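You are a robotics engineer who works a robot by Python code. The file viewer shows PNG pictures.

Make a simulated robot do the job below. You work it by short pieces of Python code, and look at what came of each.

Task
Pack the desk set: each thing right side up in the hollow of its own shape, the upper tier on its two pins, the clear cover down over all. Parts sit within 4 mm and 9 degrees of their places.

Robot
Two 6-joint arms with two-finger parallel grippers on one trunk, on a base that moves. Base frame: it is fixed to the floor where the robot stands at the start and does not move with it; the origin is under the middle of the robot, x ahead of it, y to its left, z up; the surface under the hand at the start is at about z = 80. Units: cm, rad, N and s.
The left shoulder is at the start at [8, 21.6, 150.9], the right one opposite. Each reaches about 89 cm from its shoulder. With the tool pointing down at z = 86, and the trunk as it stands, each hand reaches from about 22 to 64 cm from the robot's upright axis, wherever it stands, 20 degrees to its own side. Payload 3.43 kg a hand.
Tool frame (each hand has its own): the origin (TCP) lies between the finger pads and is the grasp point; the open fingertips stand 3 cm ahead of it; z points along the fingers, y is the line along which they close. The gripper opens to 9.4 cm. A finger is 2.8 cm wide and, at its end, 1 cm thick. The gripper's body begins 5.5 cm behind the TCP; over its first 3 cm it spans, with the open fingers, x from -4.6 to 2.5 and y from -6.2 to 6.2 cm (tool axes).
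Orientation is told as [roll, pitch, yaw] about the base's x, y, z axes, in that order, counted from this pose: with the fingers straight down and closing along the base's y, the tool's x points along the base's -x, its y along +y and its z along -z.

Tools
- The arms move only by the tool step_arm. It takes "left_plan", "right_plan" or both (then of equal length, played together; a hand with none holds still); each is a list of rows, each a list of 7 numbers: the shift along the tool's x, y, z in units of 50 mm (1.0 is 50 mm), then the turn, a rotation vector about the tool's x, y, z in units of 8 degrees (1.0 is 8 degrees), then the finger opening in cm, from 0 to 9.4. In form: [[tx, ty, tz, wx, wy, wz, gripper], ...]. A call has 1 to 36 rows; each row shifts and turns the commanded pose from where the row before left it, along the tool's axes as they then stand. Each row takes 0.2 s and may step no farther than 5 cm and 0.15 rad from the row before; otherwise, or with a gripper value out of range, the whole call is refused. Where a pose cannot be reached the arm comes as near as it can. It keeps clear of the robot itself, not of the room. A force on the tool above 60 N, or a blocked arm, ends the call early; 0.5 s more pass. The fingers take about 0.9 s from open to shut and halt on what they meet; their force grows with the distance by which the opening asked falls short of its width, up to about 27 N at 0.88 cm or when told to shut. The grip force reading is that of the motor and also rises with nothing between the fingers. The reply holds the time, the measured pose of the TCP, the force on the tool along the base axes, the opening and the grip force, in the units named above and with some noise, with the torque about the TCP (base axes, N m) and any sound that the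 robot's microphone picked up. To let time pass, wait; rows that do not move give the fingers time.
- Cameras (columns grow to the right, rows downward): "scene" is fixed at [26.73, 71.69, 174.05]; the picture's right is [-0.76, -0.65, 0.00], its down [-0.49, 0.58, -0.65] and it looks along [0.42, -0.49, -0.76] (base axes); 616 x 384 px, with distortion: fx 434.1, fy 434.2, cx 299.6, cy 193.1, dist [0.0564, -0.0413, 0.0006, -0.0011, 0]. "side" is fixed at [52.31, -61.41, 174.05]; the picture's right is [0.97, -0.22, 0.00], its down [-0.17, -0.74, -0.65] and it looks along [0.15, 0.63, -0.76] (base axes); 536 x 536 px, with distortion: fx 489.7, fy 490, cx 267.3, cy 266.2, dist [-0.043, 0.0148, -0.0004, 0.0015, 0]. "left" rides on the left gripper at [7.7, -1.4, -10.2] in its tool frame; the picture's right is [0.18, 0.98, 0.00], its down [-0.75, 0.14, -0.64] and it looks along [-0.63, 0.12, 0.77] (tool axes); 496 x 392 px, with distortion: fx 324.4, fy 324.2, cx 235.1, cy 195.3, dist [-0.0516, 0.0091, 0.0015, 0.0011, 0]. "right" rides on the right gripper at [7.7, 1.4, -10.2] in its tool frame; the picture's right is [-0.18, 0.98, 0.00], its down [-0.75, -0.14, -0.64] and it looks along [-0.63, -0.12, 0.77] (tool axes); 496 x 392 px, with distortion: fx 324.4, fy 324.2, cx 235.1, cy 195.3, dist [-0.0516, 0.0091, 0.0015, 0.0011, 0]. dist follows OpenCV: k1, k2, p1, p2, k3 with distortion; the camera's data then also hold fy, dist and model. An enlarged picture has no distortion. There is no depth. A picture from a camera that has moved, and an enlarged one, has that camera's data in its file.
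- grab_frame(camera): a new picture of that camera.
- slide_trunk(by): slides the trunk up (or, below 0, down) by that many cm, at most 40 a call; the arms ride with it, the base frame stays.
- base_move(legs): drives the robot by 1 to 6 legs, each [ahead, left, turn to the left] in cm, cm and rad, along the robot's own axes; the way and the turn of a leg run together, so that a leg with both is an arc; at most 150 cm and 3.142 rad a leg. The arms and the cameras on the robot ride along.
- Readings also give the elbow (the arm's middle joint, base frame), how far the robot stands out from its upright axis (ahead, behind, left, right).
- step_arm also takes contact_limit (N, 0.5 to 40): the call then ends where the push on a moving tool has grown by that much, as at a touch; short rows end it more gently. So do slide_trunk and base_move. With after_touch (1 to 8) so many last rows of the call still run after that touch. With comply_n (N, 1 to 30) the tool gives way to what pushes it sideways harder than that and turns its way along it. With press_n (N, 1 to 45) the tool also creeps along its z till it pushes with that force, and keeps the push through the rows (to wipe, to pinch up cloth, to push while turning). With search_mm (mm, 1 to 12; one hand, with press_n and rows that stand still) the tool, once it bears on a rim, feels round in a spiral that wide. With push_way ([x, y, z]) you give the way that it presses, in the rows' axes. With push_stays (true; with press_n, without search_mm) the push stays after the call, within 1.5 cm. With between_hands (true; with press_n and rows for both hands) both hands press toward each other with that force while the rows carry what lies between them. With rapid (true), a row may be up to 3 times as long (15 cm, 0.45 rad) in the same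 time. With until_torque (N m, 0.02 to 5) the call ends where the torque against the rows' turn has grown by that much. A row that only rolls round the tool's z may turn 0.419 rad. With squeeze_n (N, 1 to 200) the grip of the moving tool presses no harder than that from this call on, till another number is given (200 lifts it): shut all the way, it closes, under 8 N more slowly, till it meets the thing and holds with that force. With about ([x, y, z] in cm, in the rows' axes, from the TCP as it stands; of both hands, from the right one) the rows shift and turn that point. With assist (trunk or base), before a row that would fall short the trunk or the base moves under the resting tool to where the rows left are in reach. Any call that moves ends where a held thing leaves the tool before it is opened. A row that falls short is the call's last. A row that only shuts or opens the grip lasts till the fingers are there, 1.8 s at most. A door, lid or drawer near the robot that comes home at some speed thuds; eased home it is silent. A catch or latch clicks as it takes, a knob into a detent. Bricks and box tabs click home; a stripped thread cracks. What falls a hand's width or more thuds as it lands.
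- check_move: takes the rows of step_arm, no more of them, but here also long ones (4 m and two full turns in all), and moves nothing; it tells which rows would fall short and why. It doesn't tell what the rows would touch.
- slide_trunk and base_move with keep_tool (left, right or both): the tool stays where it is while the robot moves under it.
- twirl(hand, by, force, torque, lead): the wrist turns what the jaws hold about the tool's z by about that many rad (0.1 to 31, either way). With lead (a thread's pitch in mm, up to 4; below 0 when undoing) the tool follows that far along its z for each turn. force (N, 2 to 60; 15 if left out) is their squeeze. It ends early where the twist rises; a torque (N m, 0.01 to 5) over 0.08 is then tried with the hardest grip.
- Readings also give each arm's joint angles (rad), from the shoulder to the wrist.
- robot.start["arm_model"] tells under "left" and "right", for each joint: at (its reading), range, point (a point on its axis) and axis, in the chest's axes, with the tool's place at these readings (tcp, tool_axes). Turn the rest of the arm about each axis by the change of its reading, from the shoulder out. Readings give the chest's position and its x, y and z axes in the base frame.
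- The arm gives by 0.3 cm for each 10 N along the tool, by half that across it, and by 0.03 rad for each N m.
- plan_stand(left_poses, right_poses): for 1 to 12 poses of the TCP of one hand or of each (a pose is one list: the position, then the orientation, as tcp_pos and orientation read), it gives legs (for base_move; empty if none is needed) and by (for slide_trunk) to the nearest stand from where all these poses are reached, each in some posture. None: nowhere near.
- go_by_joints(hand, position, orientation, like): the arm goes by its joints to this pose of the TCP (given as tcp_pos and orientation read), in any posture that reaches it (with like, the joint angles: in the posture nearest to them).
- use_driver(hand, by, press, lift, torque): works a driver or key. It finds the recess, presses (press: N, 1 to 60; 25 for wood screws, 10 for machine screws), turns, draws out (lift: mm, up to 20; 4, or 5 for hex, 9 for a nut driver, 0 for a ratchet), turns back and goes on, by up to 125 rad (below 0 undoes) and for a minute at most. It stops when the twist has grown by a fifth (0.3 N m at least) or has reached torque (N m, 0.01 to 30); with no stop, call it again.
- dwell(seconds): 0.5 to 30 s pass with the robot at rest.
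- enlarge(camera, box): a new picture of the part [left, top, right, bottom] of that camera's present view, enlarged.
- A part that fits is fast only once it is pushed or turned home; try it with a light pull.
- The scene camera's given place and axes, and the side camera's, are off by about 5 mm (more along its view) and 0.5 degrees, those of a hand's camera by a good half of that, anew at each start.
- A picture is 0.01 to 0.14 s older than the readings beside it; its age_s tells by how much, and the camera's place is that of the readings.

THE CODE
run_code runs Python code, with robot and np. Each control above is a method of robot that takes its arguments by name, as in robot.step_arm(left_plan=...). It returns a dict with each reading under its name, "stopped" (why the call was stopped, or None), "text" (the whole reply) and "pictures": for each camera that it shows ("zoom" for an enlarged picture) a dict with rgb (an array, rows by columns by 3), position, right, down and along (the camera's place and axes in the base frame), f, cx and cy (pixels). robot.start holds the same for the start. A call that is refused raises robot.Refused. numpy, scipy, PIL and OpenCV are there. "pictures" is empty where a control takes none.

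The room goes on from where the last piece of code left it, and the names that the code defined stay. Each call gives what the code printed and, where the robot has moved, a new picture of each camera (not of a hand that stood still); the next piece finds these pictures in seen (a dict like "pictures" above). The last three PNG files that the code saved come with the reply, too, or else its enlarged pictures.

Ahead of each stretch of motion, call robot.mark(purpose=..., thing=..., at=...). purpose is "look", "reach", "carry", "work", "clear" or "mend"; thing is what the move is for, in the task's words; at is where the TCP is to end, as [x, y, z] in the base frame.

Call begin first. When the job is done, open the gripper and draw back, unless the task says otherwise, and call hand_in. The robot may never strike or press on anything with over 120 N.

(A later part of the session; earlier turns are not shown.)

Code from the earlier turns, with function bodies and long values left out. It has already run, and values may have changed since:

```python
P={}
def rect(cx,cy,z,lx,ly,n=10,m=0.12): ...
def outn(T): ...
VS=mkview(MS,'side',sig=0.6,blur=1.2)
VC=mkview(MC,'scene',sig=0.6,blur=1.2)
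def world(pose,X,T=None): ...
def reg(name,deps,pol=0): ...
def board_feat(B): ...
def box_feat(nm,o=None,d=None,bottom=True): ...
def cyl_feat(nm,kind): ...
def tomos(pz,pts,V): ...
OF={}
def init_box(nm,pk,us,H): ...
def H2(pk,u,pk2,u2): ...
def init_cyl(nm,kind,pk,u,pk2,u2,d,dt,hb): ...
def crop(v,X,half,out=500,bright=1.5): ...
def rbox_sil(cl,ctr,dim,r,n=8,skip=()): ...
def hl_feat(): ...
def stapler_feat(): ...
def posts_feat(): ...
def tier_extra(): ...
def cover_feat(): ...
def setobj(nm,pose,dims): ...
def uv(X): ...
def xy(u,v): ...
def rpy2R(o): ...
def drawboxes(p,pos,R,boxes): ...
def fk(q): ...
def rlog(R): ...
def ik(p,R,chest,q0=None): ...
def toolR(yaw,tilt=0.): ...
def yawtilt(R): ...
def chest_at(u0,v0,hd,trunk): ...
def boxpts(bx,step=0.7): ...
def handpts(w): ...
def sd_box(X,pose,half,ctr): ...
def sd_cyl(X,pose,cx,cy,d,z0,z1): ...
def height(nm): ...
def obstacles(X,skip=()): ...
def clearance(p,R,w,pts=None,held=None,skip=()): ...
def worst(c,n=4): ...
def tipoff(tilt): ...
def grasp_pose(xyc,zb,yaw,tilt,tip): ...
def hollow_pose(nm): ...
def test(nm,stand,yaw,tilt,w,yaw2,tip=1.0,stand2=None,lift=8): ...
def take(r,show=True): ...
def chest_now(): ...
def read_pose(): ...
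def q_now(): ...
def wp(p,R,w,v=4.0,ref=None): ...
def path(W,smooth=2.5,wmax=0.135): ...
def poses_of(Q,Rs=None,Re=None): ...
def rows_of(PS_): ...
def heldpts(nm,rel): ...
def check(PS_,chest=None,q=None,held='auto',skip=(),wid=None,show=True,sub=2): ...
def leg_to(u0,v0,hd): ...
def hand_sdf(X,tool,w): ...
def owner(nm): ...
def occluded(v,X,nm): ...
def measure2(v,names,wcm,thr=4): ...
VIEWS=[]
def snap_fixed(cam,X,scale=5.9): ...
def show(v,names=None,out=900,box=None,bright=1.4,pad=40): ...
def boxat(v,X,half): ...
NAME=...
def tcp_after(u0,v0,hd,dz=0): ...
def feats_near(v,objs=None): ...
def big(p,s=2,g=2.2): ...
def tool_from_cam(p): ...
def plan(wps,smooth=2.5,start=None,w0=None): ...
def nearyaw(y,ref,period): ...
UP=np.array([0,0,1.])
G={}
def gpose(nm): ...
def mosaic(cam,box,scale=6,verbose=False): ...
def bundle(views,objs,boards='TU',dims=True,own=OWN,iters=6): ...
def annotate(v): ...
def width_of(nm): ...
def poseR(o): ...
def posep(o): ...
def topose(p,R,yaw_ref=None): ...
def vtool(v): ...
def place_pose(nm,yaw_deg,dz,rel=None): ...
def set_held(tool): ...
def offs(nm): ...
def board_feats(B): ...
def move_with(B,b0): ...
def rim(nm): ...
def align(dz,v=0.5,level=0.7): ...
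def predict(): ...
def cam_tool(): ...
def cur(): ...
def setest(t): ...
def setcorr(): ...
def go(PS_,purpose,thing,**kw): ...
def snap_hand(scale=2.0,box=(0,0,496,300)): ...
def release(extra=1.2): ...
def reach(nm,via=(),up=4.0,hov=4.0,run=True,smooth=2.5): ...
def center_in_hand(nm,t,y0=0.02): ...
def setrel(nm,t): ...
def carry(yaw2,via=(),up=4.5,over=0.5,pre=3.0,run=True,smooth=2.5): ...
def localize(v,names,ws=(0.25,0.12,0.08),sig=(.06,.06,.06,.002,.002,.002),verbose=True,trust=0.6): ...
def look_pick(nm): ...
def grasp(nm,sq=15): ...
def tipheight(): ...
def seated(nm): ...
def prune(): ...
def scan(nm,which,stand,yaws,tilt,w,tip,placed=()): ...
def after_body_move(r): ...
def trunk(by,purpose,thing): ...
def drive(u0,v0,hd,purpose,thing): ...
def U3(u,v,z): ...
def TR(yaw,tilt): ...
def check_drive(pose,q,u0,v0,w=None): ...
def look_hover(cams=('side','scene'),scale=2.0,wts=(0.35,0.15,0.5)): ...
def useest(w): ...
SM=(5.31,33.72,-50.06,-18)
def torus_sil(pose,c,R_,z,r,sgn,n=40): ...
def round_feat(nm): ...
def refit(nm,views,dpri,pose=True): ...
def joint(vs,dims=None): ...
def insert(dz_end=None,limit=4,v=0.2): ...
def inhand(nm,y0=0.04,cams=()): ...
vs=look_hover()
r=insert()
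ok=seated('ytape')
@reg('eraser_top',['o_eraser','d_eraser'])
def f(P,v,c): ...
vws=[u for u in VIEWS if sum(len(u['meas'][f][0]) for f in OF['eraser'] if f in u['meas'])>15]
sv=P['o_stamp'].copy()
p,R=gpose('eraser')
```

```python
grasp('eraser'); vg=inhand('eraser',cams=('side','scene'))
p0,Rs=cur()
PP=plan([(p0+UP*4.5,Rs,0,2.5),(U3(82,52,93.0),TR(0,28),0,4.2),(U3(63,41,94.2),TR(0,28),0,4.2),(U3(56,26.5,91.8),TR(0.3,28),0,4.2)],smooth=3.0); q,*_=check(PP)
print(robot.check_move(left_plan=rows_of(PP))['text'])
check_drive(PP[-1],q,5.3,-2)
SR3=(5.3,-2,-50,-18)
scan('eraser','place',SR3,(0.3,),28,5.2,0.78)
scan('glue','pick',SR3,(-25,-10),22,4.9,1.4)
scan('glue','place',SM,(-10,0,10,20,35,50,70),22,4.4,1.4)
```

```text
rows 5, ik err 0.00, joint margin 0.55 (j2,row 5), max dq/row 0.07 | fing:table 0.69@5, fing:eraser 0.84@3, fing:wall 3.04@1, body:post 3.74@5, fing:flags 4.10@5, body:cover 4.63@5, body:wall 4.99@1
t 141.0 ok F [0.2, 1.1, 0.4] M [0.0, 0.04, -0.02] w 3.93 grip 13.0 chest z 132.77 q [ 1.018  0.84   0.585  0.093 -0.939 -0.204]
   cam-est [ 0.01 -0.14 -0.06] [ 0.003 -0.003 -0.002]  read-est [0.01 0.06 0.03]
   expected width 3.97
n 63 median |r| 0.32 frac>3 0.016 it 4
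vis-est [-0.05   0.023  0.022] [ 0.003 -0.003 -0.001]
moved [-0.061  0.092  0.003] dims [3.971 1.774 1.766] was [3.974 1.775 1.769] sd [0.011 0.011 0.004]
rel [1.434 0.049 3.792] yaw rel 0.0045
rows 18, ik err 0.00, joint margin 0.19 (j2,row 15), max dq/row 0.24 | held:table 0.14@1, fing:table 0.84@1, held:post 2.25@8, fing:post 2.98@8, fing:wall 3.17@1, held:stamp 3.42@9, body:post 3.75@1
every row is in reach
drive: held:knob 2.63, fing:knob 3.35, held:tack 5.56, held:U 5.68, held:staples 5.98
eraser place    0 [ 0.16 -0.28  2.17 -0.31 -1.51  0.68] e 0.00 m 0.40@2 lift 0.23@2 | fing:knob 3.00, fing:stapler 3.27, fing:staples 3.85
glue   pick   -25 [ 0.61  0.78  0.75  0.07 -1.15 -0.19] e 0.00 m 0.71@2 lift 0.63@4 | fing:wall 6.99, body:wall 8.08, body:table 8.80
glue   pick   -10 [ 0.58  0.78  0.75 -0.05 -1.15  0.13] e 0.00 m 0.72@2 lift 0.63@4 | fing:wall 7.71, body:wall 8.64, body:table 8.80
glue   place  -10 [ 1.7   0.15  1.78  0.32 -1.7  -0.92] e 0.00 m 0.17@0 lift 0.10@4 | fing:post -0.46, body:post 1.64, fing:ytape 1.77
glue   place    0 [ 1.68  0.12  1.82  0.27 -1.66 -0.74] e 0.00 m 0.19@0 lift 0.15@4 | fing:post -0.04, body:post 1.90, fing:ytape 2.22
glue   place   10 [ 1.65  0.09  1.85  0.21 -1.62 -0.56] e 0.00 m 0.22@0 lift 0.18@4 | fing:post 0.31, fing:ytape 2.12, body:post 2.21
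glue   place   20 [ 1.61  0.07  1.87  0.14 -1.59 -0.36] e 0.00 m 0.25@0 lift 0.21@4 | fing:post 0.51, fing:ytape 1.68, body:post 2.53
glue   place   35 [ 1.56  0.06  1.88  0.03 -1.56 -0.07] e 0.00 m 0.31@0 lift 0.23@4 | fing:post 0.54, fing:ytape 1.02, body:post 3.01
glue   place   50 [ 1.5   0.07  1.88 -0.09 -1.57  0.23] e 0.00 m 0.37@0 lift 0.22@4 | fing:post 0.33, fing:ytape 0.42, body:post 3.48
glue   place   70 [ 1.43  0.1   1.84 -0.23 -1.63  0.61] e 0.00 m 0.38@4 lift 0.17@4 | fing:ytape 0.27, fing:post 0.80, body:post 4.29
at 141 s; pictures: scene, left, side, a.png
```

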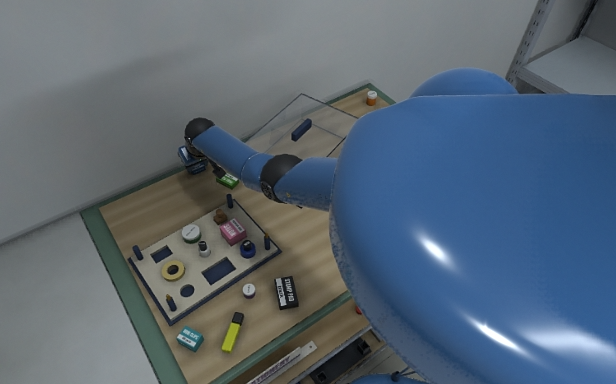

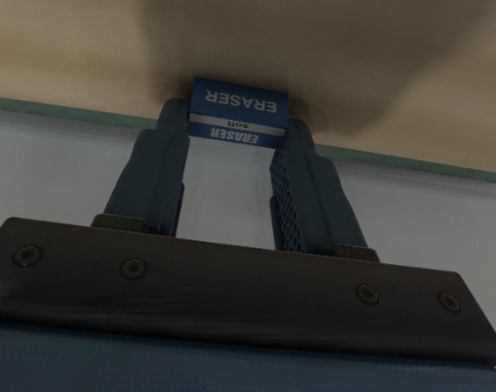

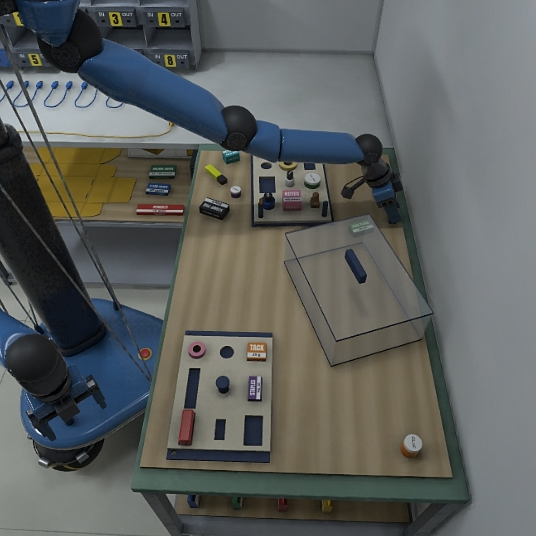

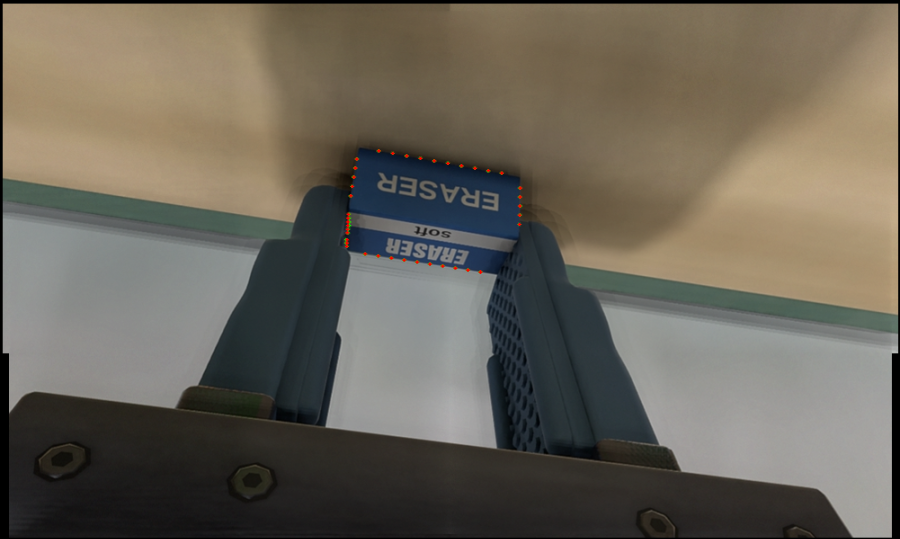

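```python
go(PP,'carry',NAME['eraser'])
drive(5.3,-2,-50,'carry',NAME['eraser'])
carry(0.3,up=0,pre=3.5,over=0.55,smooth=2.0)
vs=look_hover(); joint(vs)
```

```text
t 144.9 ok F [-0.1, 0.4, 0.3] M [0.0, 0.0, 0.01] w 3.92 grip 12.4 chest z 132.77 q [ 0.223 -0.229  2.344 -0.297 -1.707  0.56 ]
   cam-est [ 0.14 -0.12 -0.03] [-0.002 -0.003  0.003]  read-est [0.17 0.01 0.11]
t 147.9 ok stand [ 5.23 -1.72] -49.88 chest z 132.83 w 3.92 F [-1.3, -0.2, -0.7]
rows 6, ik err 0.00, joint margin 0.23 (j2,row 1), max dq/row 0.04 | held:U 0.55@6, fing:U 1.25@6, held:table 1.73@6, fing:table 2.44@6, fing:knob 3.70@6, fing:stapler 3.95@6, held:stapler 4.29@4
t 149.4 ok F [1.1, 0.1, -0.8] M [0.02, 0.01, 0.01] w 3.92 grip 13.1 chest z 132.88 q [ 0.161 -0.264  2.199 -0.316 -1.552  0.66 ]
   cam-est [-0.11 -0.13  0.07] [-0.005 -0.    -0.001]  read-est [ 0.08  0.05 -0.06]
board moved [-0.009  0.013 -0.001] vis-est [-0.038 -0.106 -0.04 ] [-0.005 -0.001  0.001] own [ 0.016 -0.09   0.099  0.001 -0.002  0.001] pts [129, 176, 297]
by grasp   [ 0.018 -0.141  1.302] 0.0019235136449013979 [-0.003  0.005]
hand cam   [ 0.051 -0.148  1.286] -0.006238009922137522 [-0.005  0.006]
all cams   [ 0.054 -0.146  1.284] -0.004017755159489322 [-0.006  0.004] [50, 20, 15]
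rel [1.418 0.046 3.812] yaw rel 0.0003
agree True used [ 0.041 -0.145  1.291] -0.0022713492923496226 [-0.005  0.004]
n 687 median |r| 0.23 frac>3 0.01 it 2
tool shift [-0. -0.  0.] own [ 0.017 -0.088  0.099  0.001 -0.002  0.001] dims [3.967 1.777 1.765] sd [0.009 0.006 0.004 0.008 0.004 0.004]
rel [1.409 0.044 3.822] yaw rel -0.0017
joint [ 0.053 -0.146  1.286] -0.004286949434967546 [-0.005  0.004]
at 149 s; pictures: scene, right, left, side, b.png, c.png, a.png
```

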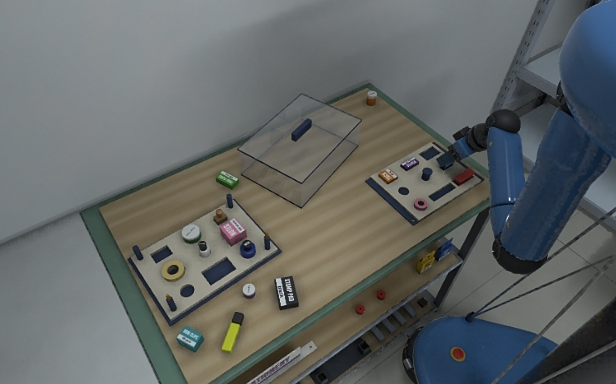

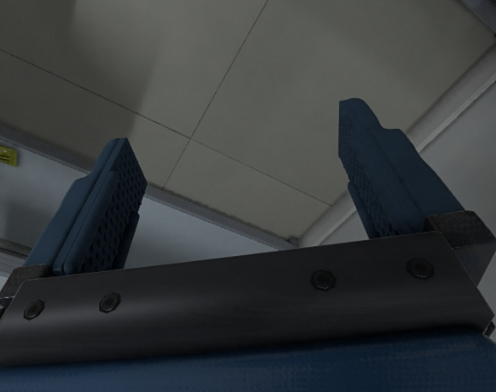

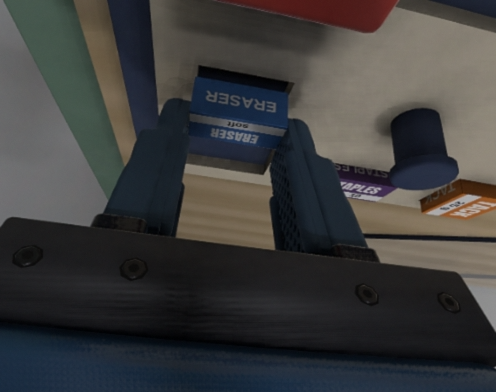

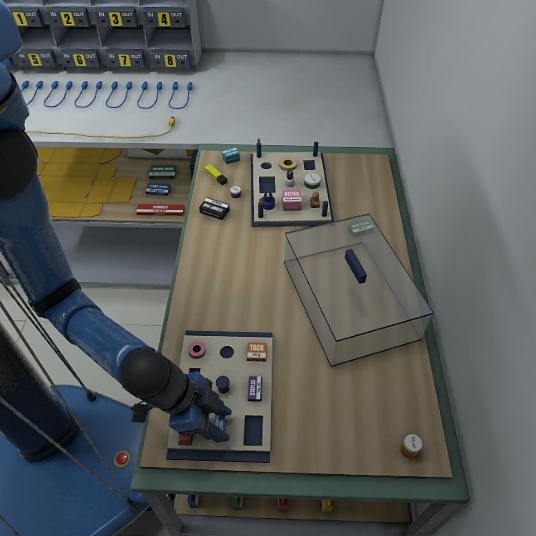

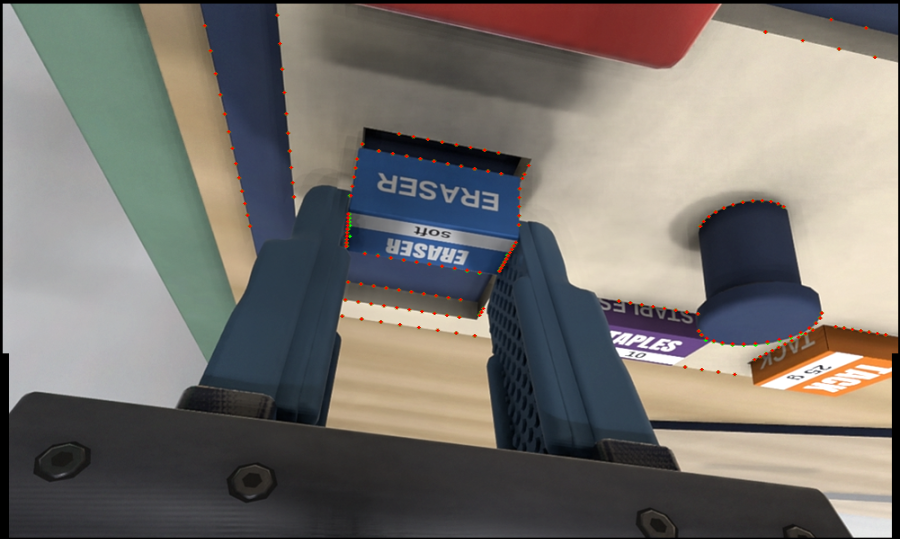

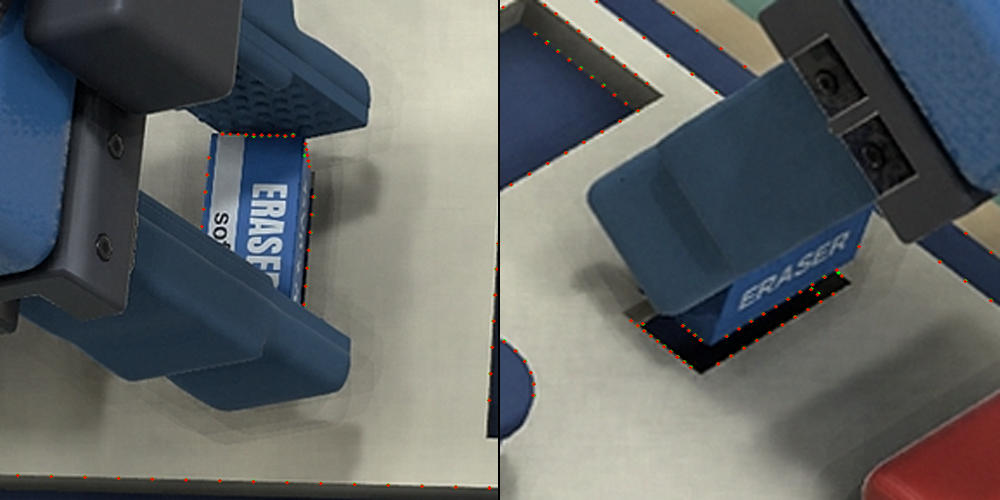

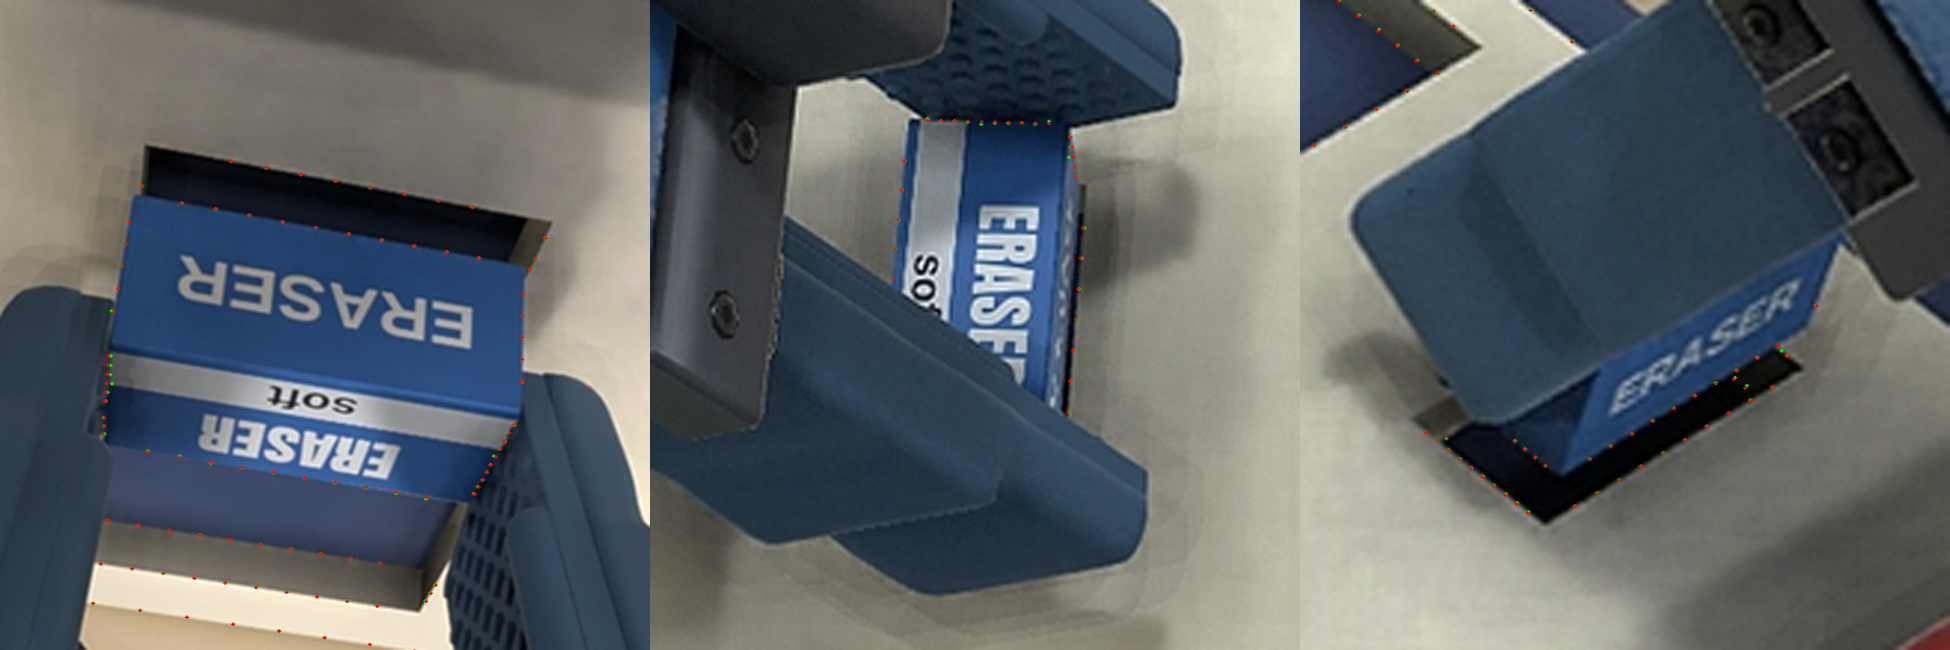

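```python
r=insert(); ok=seated('eraser'); print(ok)
SR3=(5.23,-1.72,-49.88,-18)
scan('glue','pick',SR3,(-10,5),22,4.9,2.15)
scan('glue','place',SM,(20,30,60,75,90,105),22,4.3,2.15)
```

```text
t 151.0 ok F [-1.1, 0.3, 0.0] M [-0.02, 0.01, -0.02] w 3.92 grip 13.4 chest z 132.88 q [ 0.166 -0.269  2.168 -0.312 -1.524  0.663]
   cam-est [-0.04  0.06  0.07] [ 0.003  0.005 -0.004]  read-est [0.19 0.16 0.12]
   now off [-0.     0.     0.084] yaw -0.0000 tilt [-0.003  0.002] over rim -0.71
by grasp [0.021 0.038 0.124] -0.0039 [ 0.002 -0.001]
hand cam [0.034 0.041 0.107] -0.0037 [-0.     0.003]
True
glue   pick   -10 [ 0.57  0.78  0.77 -0.05 -1.17  0.14] e 0.00 m 0.74@2 lift 0.61@4 | fing:wall 7.71, body:wall 8.64, body:table 9.55
glue   pick     5 [ 0.54  0.81  0.71 -0.17 -1.17  0.46] e 0.00 m 0.68@2 lift 0.60@4 | fing:wall 7.98, body:wall 8.85, body:table 9.55
glue   place   20 [ 1.61  0.08  1.89  0.14 -1.61 -0.36] e 0.00 m 0.25@0 lift 0.18@4 | fing:post 0.56, fing:ytape 1.96, body:post 3.21
glue   place   30 [ 1.58  0.07  1.9   0.07 -1.59 -0.17] e 0.00 m 0.29@0 lift 0.20@4 | fing:post 0.62, fing:ytape 1.63, body:post 3.54
glue   place   60 [ 1.46  0.08  1.88 -0.17 -1.62  0.42] e 0.00 m 0.39@4 lift 0.18@4 | fing:post 0.60, fing:ytape 0.97, body:post 4.49
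glue   place   75 [ 1.42  0.12  1.84 -0.26 -1.67  0.7 ] e 0.00 m 0.34@4 lift 0.13@4 | fing:ytape 0.81, fing:post 1.04, body:post 5.07
glue   place   90 [ 1.39  0.16  1.78 -0.34 -1.74  0.97] e 0.00 m 0.27@4 lift 0.07@4 | fing:ytape 0.69, fing:post 1.79, body:fluid 5.27
glue   place  105 [ 1.37  0.22  1.71 -0.39 -1.82  1.22] e 0.00 m 0.19@4 lift 0.00@4 | fing:ytape 0.52, fing:post 2.41, fing:clips 5.59
at 151 s; pictures: scene, left, side, a.png
```

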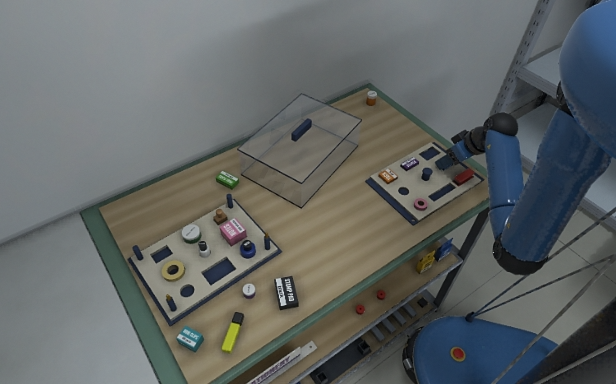

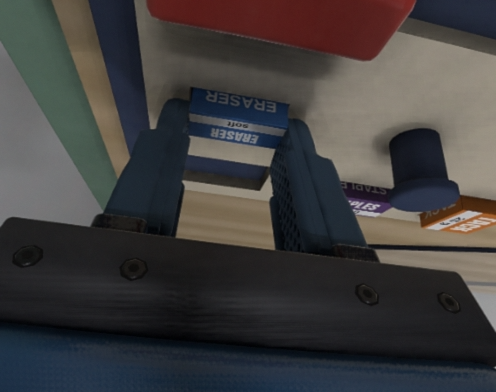

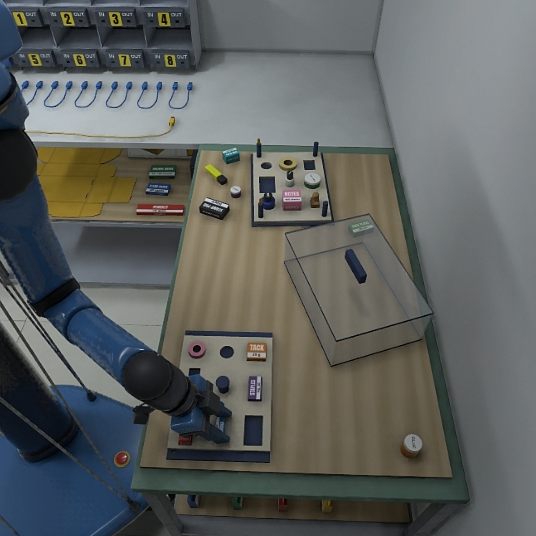

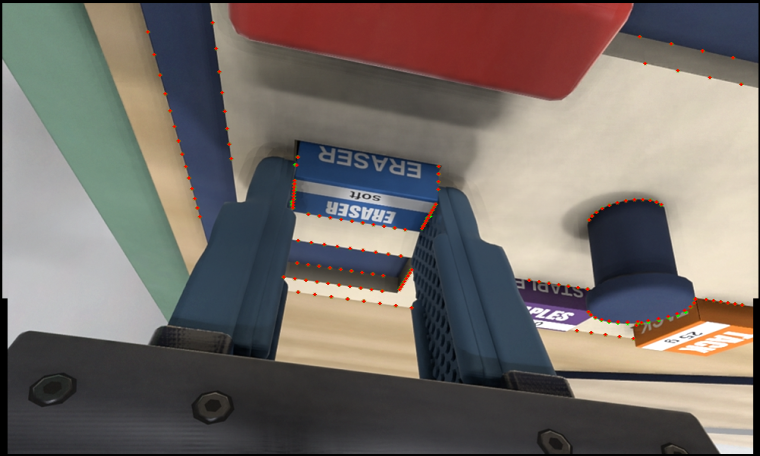

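```python
release()
G['glue']=dict(yaw=-3,tilt=22,tip=2.25,w=4.9)
reach('glue',up=4.0,hov=3.4)
v=look_pick('glue')
```

```text
t 151.8 ok F [0.1, 0.1, -0.3] M [-0.01, 0.03, 0.0] w 5.13 grip 0.0 chest z 132.88 q [ 0.166 -0.269  2.168 -0.312 -1.524  0.665]
   cam-est [-0.06  0.04 -0.02] [0.    0.001 0.   ]  read-est [0.15 0.13 0.04]
rows 13, ik err 0.00, joint margin 0.34 (j2,row 3), max dq/row 0.23 | fing:U 0.24@1, fing:eraser 0.53@1, fing:table 1.43@1, fing:glue 1.86@13, fing:knob 3.06@1, fing:stapler 3.47@1, fing:staples 3.91@1
t 154.8 ok F [-0.4, -1.2, -0.1] M [0.0, 0.0, 0.01] w 4.89 grip 0.0 chest z 132.88 q [ 0.562  0.773  0.895 -0.105 -1.299  0.271]
   cam-est [0.01 0.22 0.11] [ 0.001 -0.001  0.005]  read-est [0.17 0.31 0.08]
n 71 median |r| 0.52 frac>3 0.0 it 3
vis-est [ 0.086  0.19  -0.01 ] [0.002 0.002 0.005] own [-0.014 -0.032  0.127 -0.003 -0.    -0.   ]
thing vs map [-0. -0.  0.] pts 71
at 155 s; pictures: scene, left, side, b.png
```

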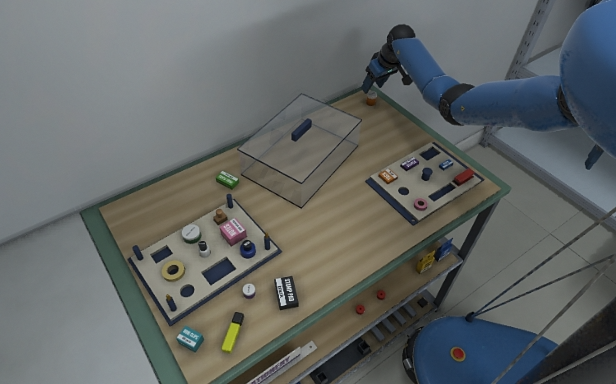

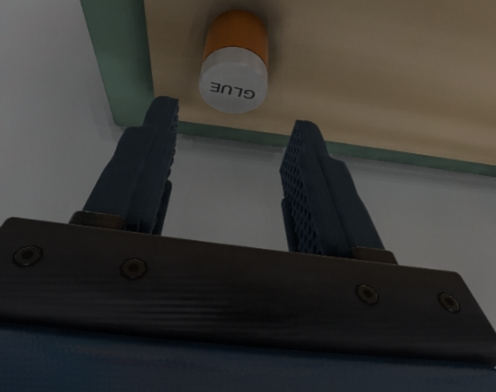

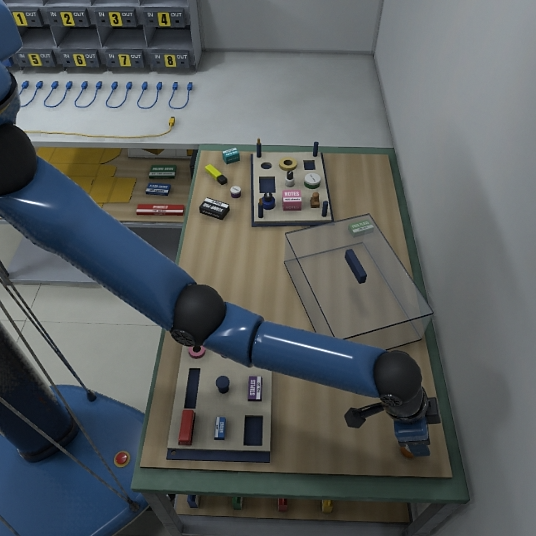

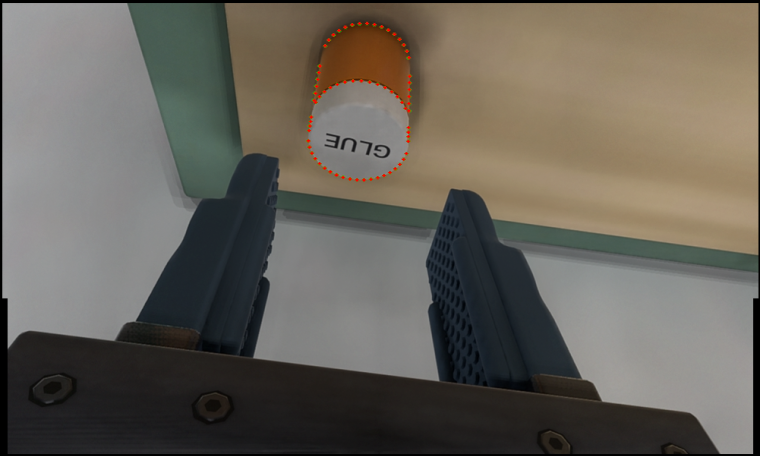

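```python
grasp('glue'); vg=inhand('glue',cams=('side','scene'))
p0,Rs=cur()
PP=plan([(p0+UP*4.0,Rs,0,2.5),(U3(69,-2,92.5),TR(20,24),0,4.2),(U3(56,29,93),TR(72,25),0,4.2)],smooth=3.5); q,*_=check(PP)
print(robot.check_move(left_plan=rows_of(PP))['text'])
check_drive(PP[-1],q,5.3,33.7);
```

```text
rows 5, ik err 0.00, joint margin 0.72 (j4,row 1), max dq/row 0.05 | fing:glue 0.77@3, fing:table 2.18@5, body:glue 6.51@5, fing:wall 8.09@1, body:wall 8.90@1, body:table 9.65@5, arm:wall 12.29@1
t 157.4 ok F [-0.3, 0.4, 1.1] M [-0.01, 0.05, 0.0] w 3.1 grip 13.2 chest z 132.88 q [ 0.559  0.787  0.763 -0.106 -1.178  0.278]
   cam-est [ 0.04 -0.03 -0.  ] [ 0.001 -0.002 -0.004]  read-est [ 0.05 -0.01  0.18]
   expected width 3.18
n 116 median |r| 0.65 frac>3 0.009 it 6
vis-est [-0.029 -0.042  0.045] [ 0.002 -0.    -0.004]
moved [-0.018  0.022  0.   ] dims [3.177 3.972 3.194 2.947] was [3.178 3.977 3.188 2.953] sd [0.011 0.013]
rel [1.566 0.053 5.327] yaw rel 0.313
rows 20, ik err 0.00, joint margin 0.17 (j4,row 15), max dq/row 0.21 | held:table 0.11@1, fing:table 2.33@1, held:tack 4.02@12, held:U 4.94@12, held:staples 5.17@11, fing:cover 5.91@9, fing:tack 6.25@12
every row is in reach
drive: fing:post 2.33, held:post 2.91, held:rings 4.34, held:ink 4.46, held:pad 4.84
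at 157 s; pictures: scene, left, side, a.png
```

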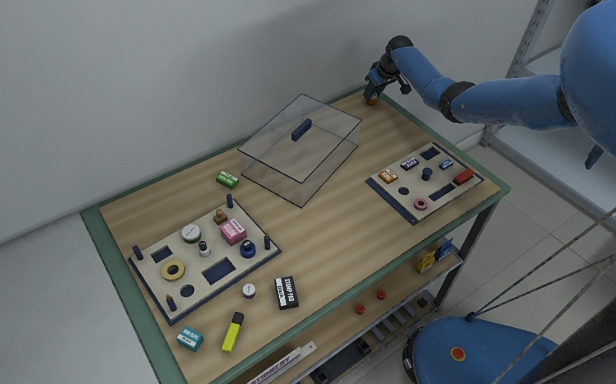

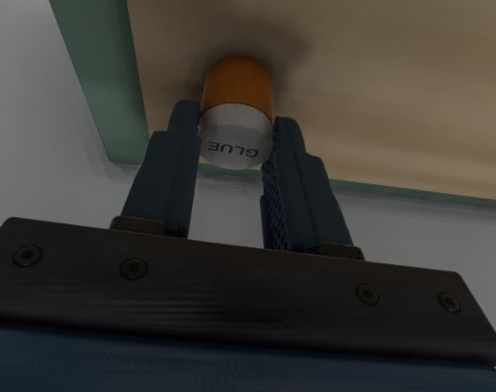

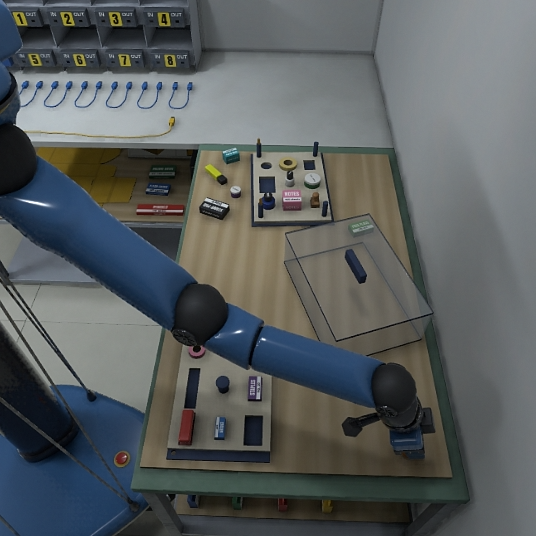

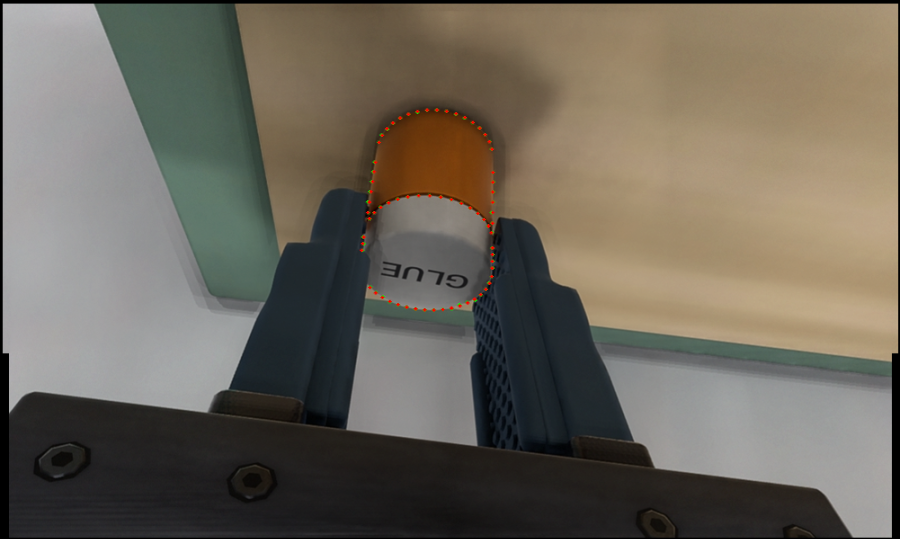

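```python
go(PP,'carry',NAME['glue'])
drive(5.3,33.7,-50,'carry',NAME['glue'])
carry(80,up=0,pre=4.0,over=0.55,smooth=2.0)
vs=look_hover(); joint(vs)
```

```text
t 161.7 ok F [0.2, 0.1, -0.1] M [-0.01, -0.01, 0.02] w 3.1 grip 13.2 chest z 132.88 q [ 1.391 -0.042  2.218 -0.295 -1.834  0.616]
   cam-est [-0.15 -0.01 -0.16] [-0.007 -0.005  0.004]  read-est [-0.15  0.04 -0.1 ]
t 164.4 ok stand [ 5.45 33.79] -50.05 chest z 132.84 w 3.1 F [-0.4, 0.0, -0.8]
rows 7, ik err 0.00, joint margin 0.15 (j4,row 2), max dq/row 0.12 | held:T 0.55@7, fing:post 1.39@5, held:table 1.95@7, held:ytape 2.17@6, fing:ytape 2.24@7, held:post 2.68@5, fing:T 2.76@7
t 166.1 ok F [0.5, 0.9, -0.6] M [-0.01, -0.01, -0.01] w 3.1 grip 13.0 chest z 132.93 q [ 1.412  0.143  1.859 -0.295 -1.735  0.773]
   cam-est [-0.01 -0.15 -0.08] [ 0.002 -0.004  0.003]  read-est [-0.05 -0.04 -0.04]
board moved [-0.005  0.006  0.   ] vis-est [-0.111 -0.109  0.002] [ 0.003 -0.004  0.003] own [ 0.097  0.069 -0.031  0.001  0.    -0.001] pts [103, 247, 199]
by grasp   [-0.065 -0.112  1.442] 0 [-0.003 -0.004]
hand cam   [-0.065 -0.126  1.439] 0 [-0.002 -0.   ]
all cams   [-0.072 -0.119  1.434] 0 [-0.001 -0.001] [64, 17, 27]
rel [1.573 0.055 5.329] yaw rel 0.313
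agree True used [-0.069 -0.117  1.437] 0 [-0.002 -0.002]
n 657 median |r| 0.21 frac>3 0.011 it 4
tool shift [-0.004  0.005 -0.003] own [ 0.107  0.073 -0.026  0.001  0.    -0.001] dims [3.167 3.982 3.184 2.949] sd [0.006 0.008 0.009 0.003 0.002]
rel [1.579 0.062 5.335] yaw rel 0.3132
joint [-0.078 -0.118  1.427] 0 [-0.001 -0.001]
at 166 s; pictures: scene, right, left, side, b.png, c.png, a.png
```

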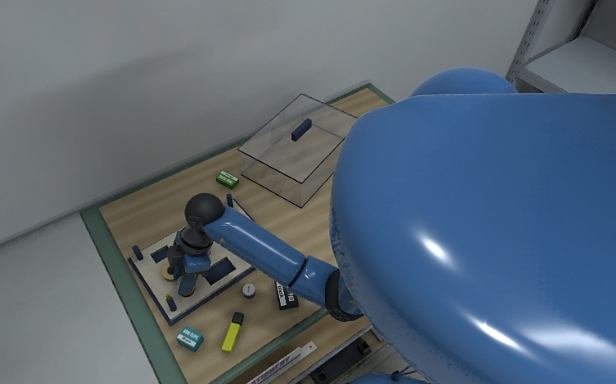

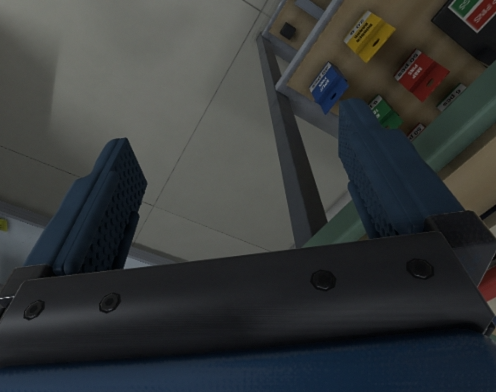

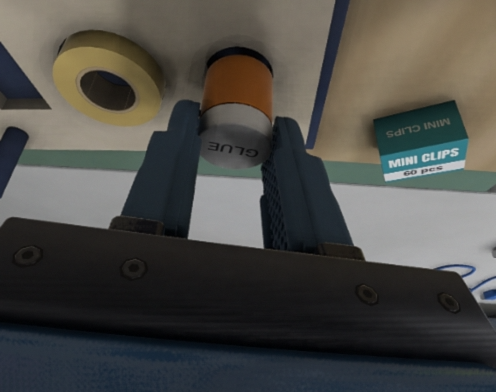

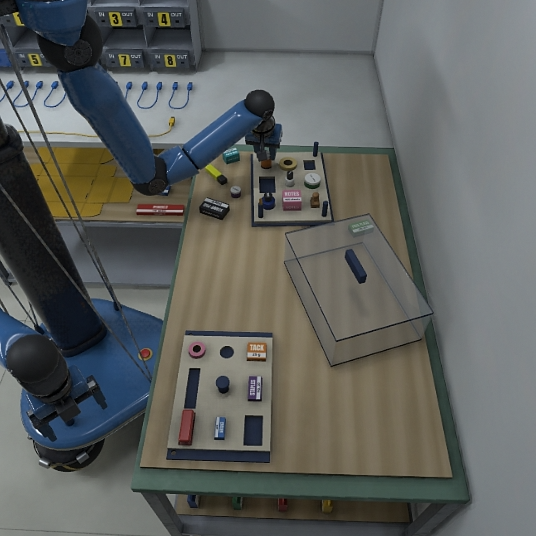

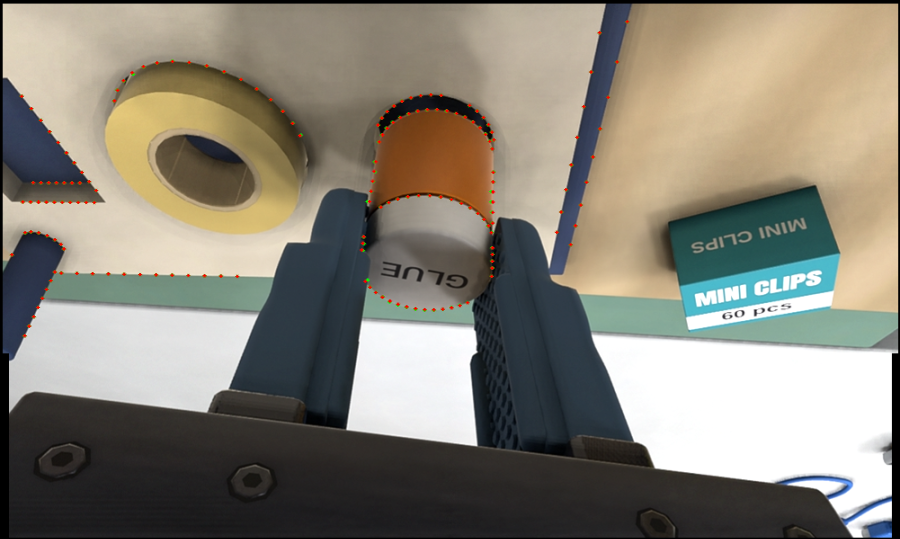

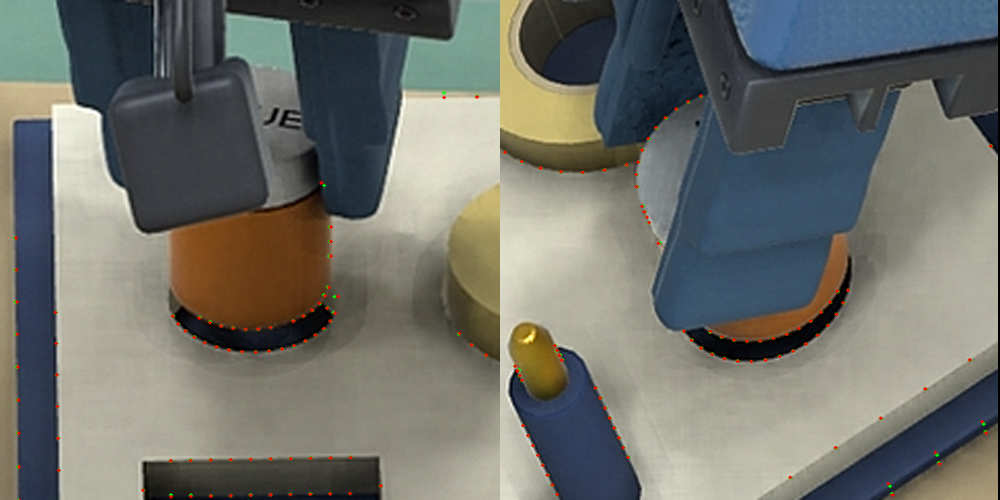

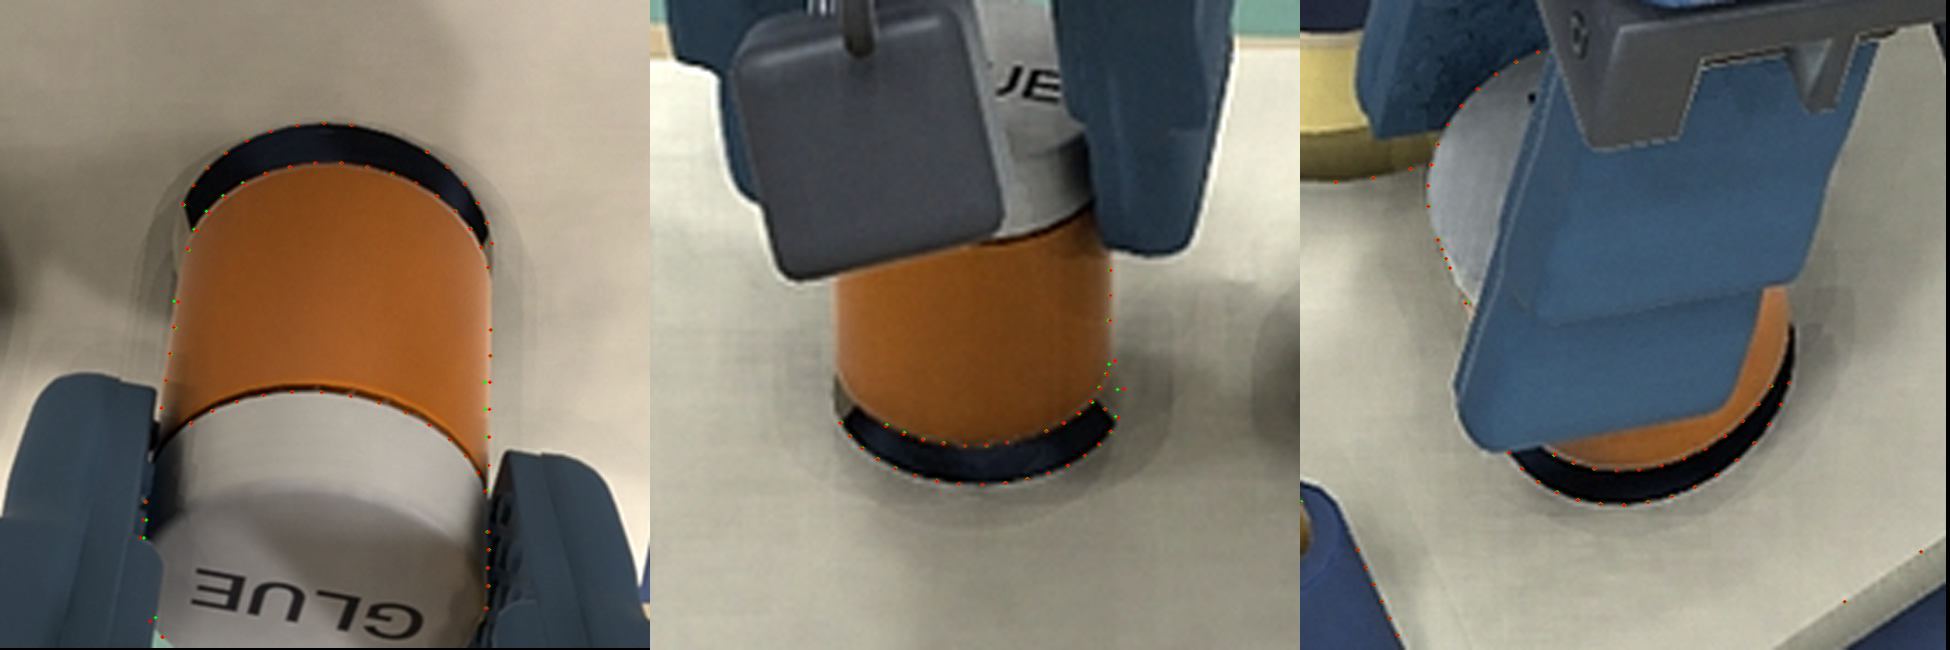

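```python
r=insert(); ok=seated('glue'); print(ok)
assert ok and not r['stopped']
release(1.15)
G['flags']=dict(yaw=-68,tilt=12,tip=0.88,w=7.4)
reach('flags',up=5.5,via=[(U3(76,58,94.5),TR(5,20))],hov=3.6,run=False,smooth=3.0);
```

```text
t 168.2 ok F [0.7, 0.2, -0.2] M [0.0, 0.01, 0.0] w 3.1 grip 13.0 chest z 132.93 q [ 1.414  0.134  1.824 -0.293 -1.693  0.784]
   cam-est [0.04 0.03 0.18] [ 0.001 -0.001 -0.   ]  read-est [0.1  0.18 0.11]
   now off [-0.    0.    0.02] yaw 0.0000 tilt [-0.    -0.001] over rim -0.87
by grasp [ 0.015 -0.027  0.064] 0 [-0.001 -0.002]
hand cam [ 0.029 -0.111  0.099] 0 [-0.007  0.009]
True
t 169.4 ok F [-1.1, 0.2, -0.3] M [-0.01, 0.0, 0.02] w 4.2 grip 0.0 chest z 132.93 q [ 1.414  0.134  1.822 -0.293 -1.691  0.785]
   cam-est [-0.01  0.02 -0.13] [-0.001 -0.001 -0.001]  read-est [-0.04  0.21 -0.16]
rows 26, ik err 0.00, joint margin 0.18 (j4,row 5), max dq/row 0.11 | fing:glue 0.47@1, fing:ytape 0.99@1, fing:post 1.34@2, fing:T 1.54@1, fing:cover 2.60@26, fing:flags 2.78@26, fing:table 2.94@1
at 169 s; pictures: scene, left, side, a.png
```

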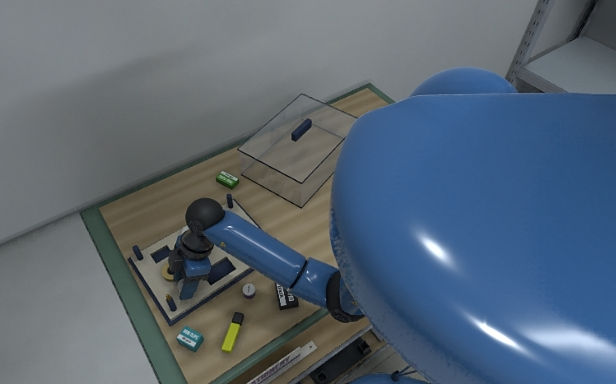

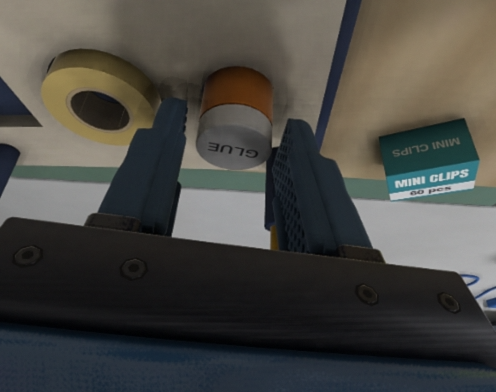

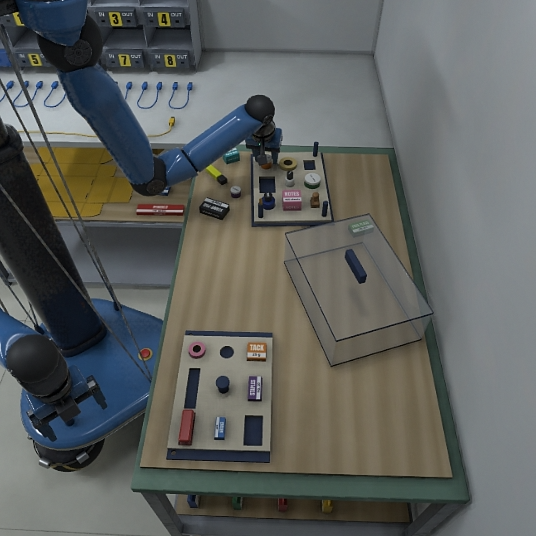

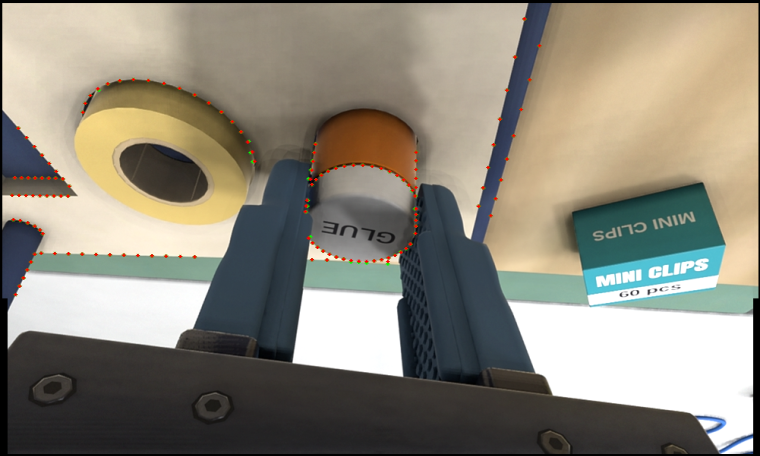

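```python
reach('flags',up=6.0,via=[(U3(76,58,94.5),TR(5,20))],hov=3.6,smooth=3.0)
v=look_pick('flags')
p,R=gpose('flags'); check(plan([(p,R,7.4,1.6)],smooth=2.0));
```

```text
rows 26, ik err 0.00, joint margin 0.16 (j4,row 5), max dq/row 0.11 | fing:glue 0.47@1, fing:ytape 0.99@1, fing:post 1.34@2, fing:T 1.55@1, fing:cover 2.60@26, fing:flags 2.78@26, fing:table 2.95@1
t 175.0 ok F [0.0, 0.7, -0.3] M [-0.01, 0.04, -0.01] w 7.3 grip 0.1 chest z 132.93 q [ 1.011  0.764  0.902  0.204 -1.62  -1.306]
   cam-est [-0.13  0.03 -0.17] [0.001 0.009 0.002]  read-est [ 0.06  0.11 -0.08]
n 57 median |r| 1.29 frac>3 0.246 it 7
vis-est [-0.117  0.042 -0.133] [0.001 0.009 0.003] own [ 0.002  0.022 -0.03   0.001 -0.001 -0.   ]
thing vs map [-0.002 -0.    -0.004] pts 56
rows 5, ik err 0.00, joint margin 0.39 (j4,row 1), max dq/row 0.05 | fing:flags 0.79@4, fing:table 0.83@5, body:cover 2.18@5, fing:cover 2.62@5, fing:T 2.98@5, body:post 4.37@5, fing:post 4.61@5
at 175 s; pictures: scene, left, side, b.png
```

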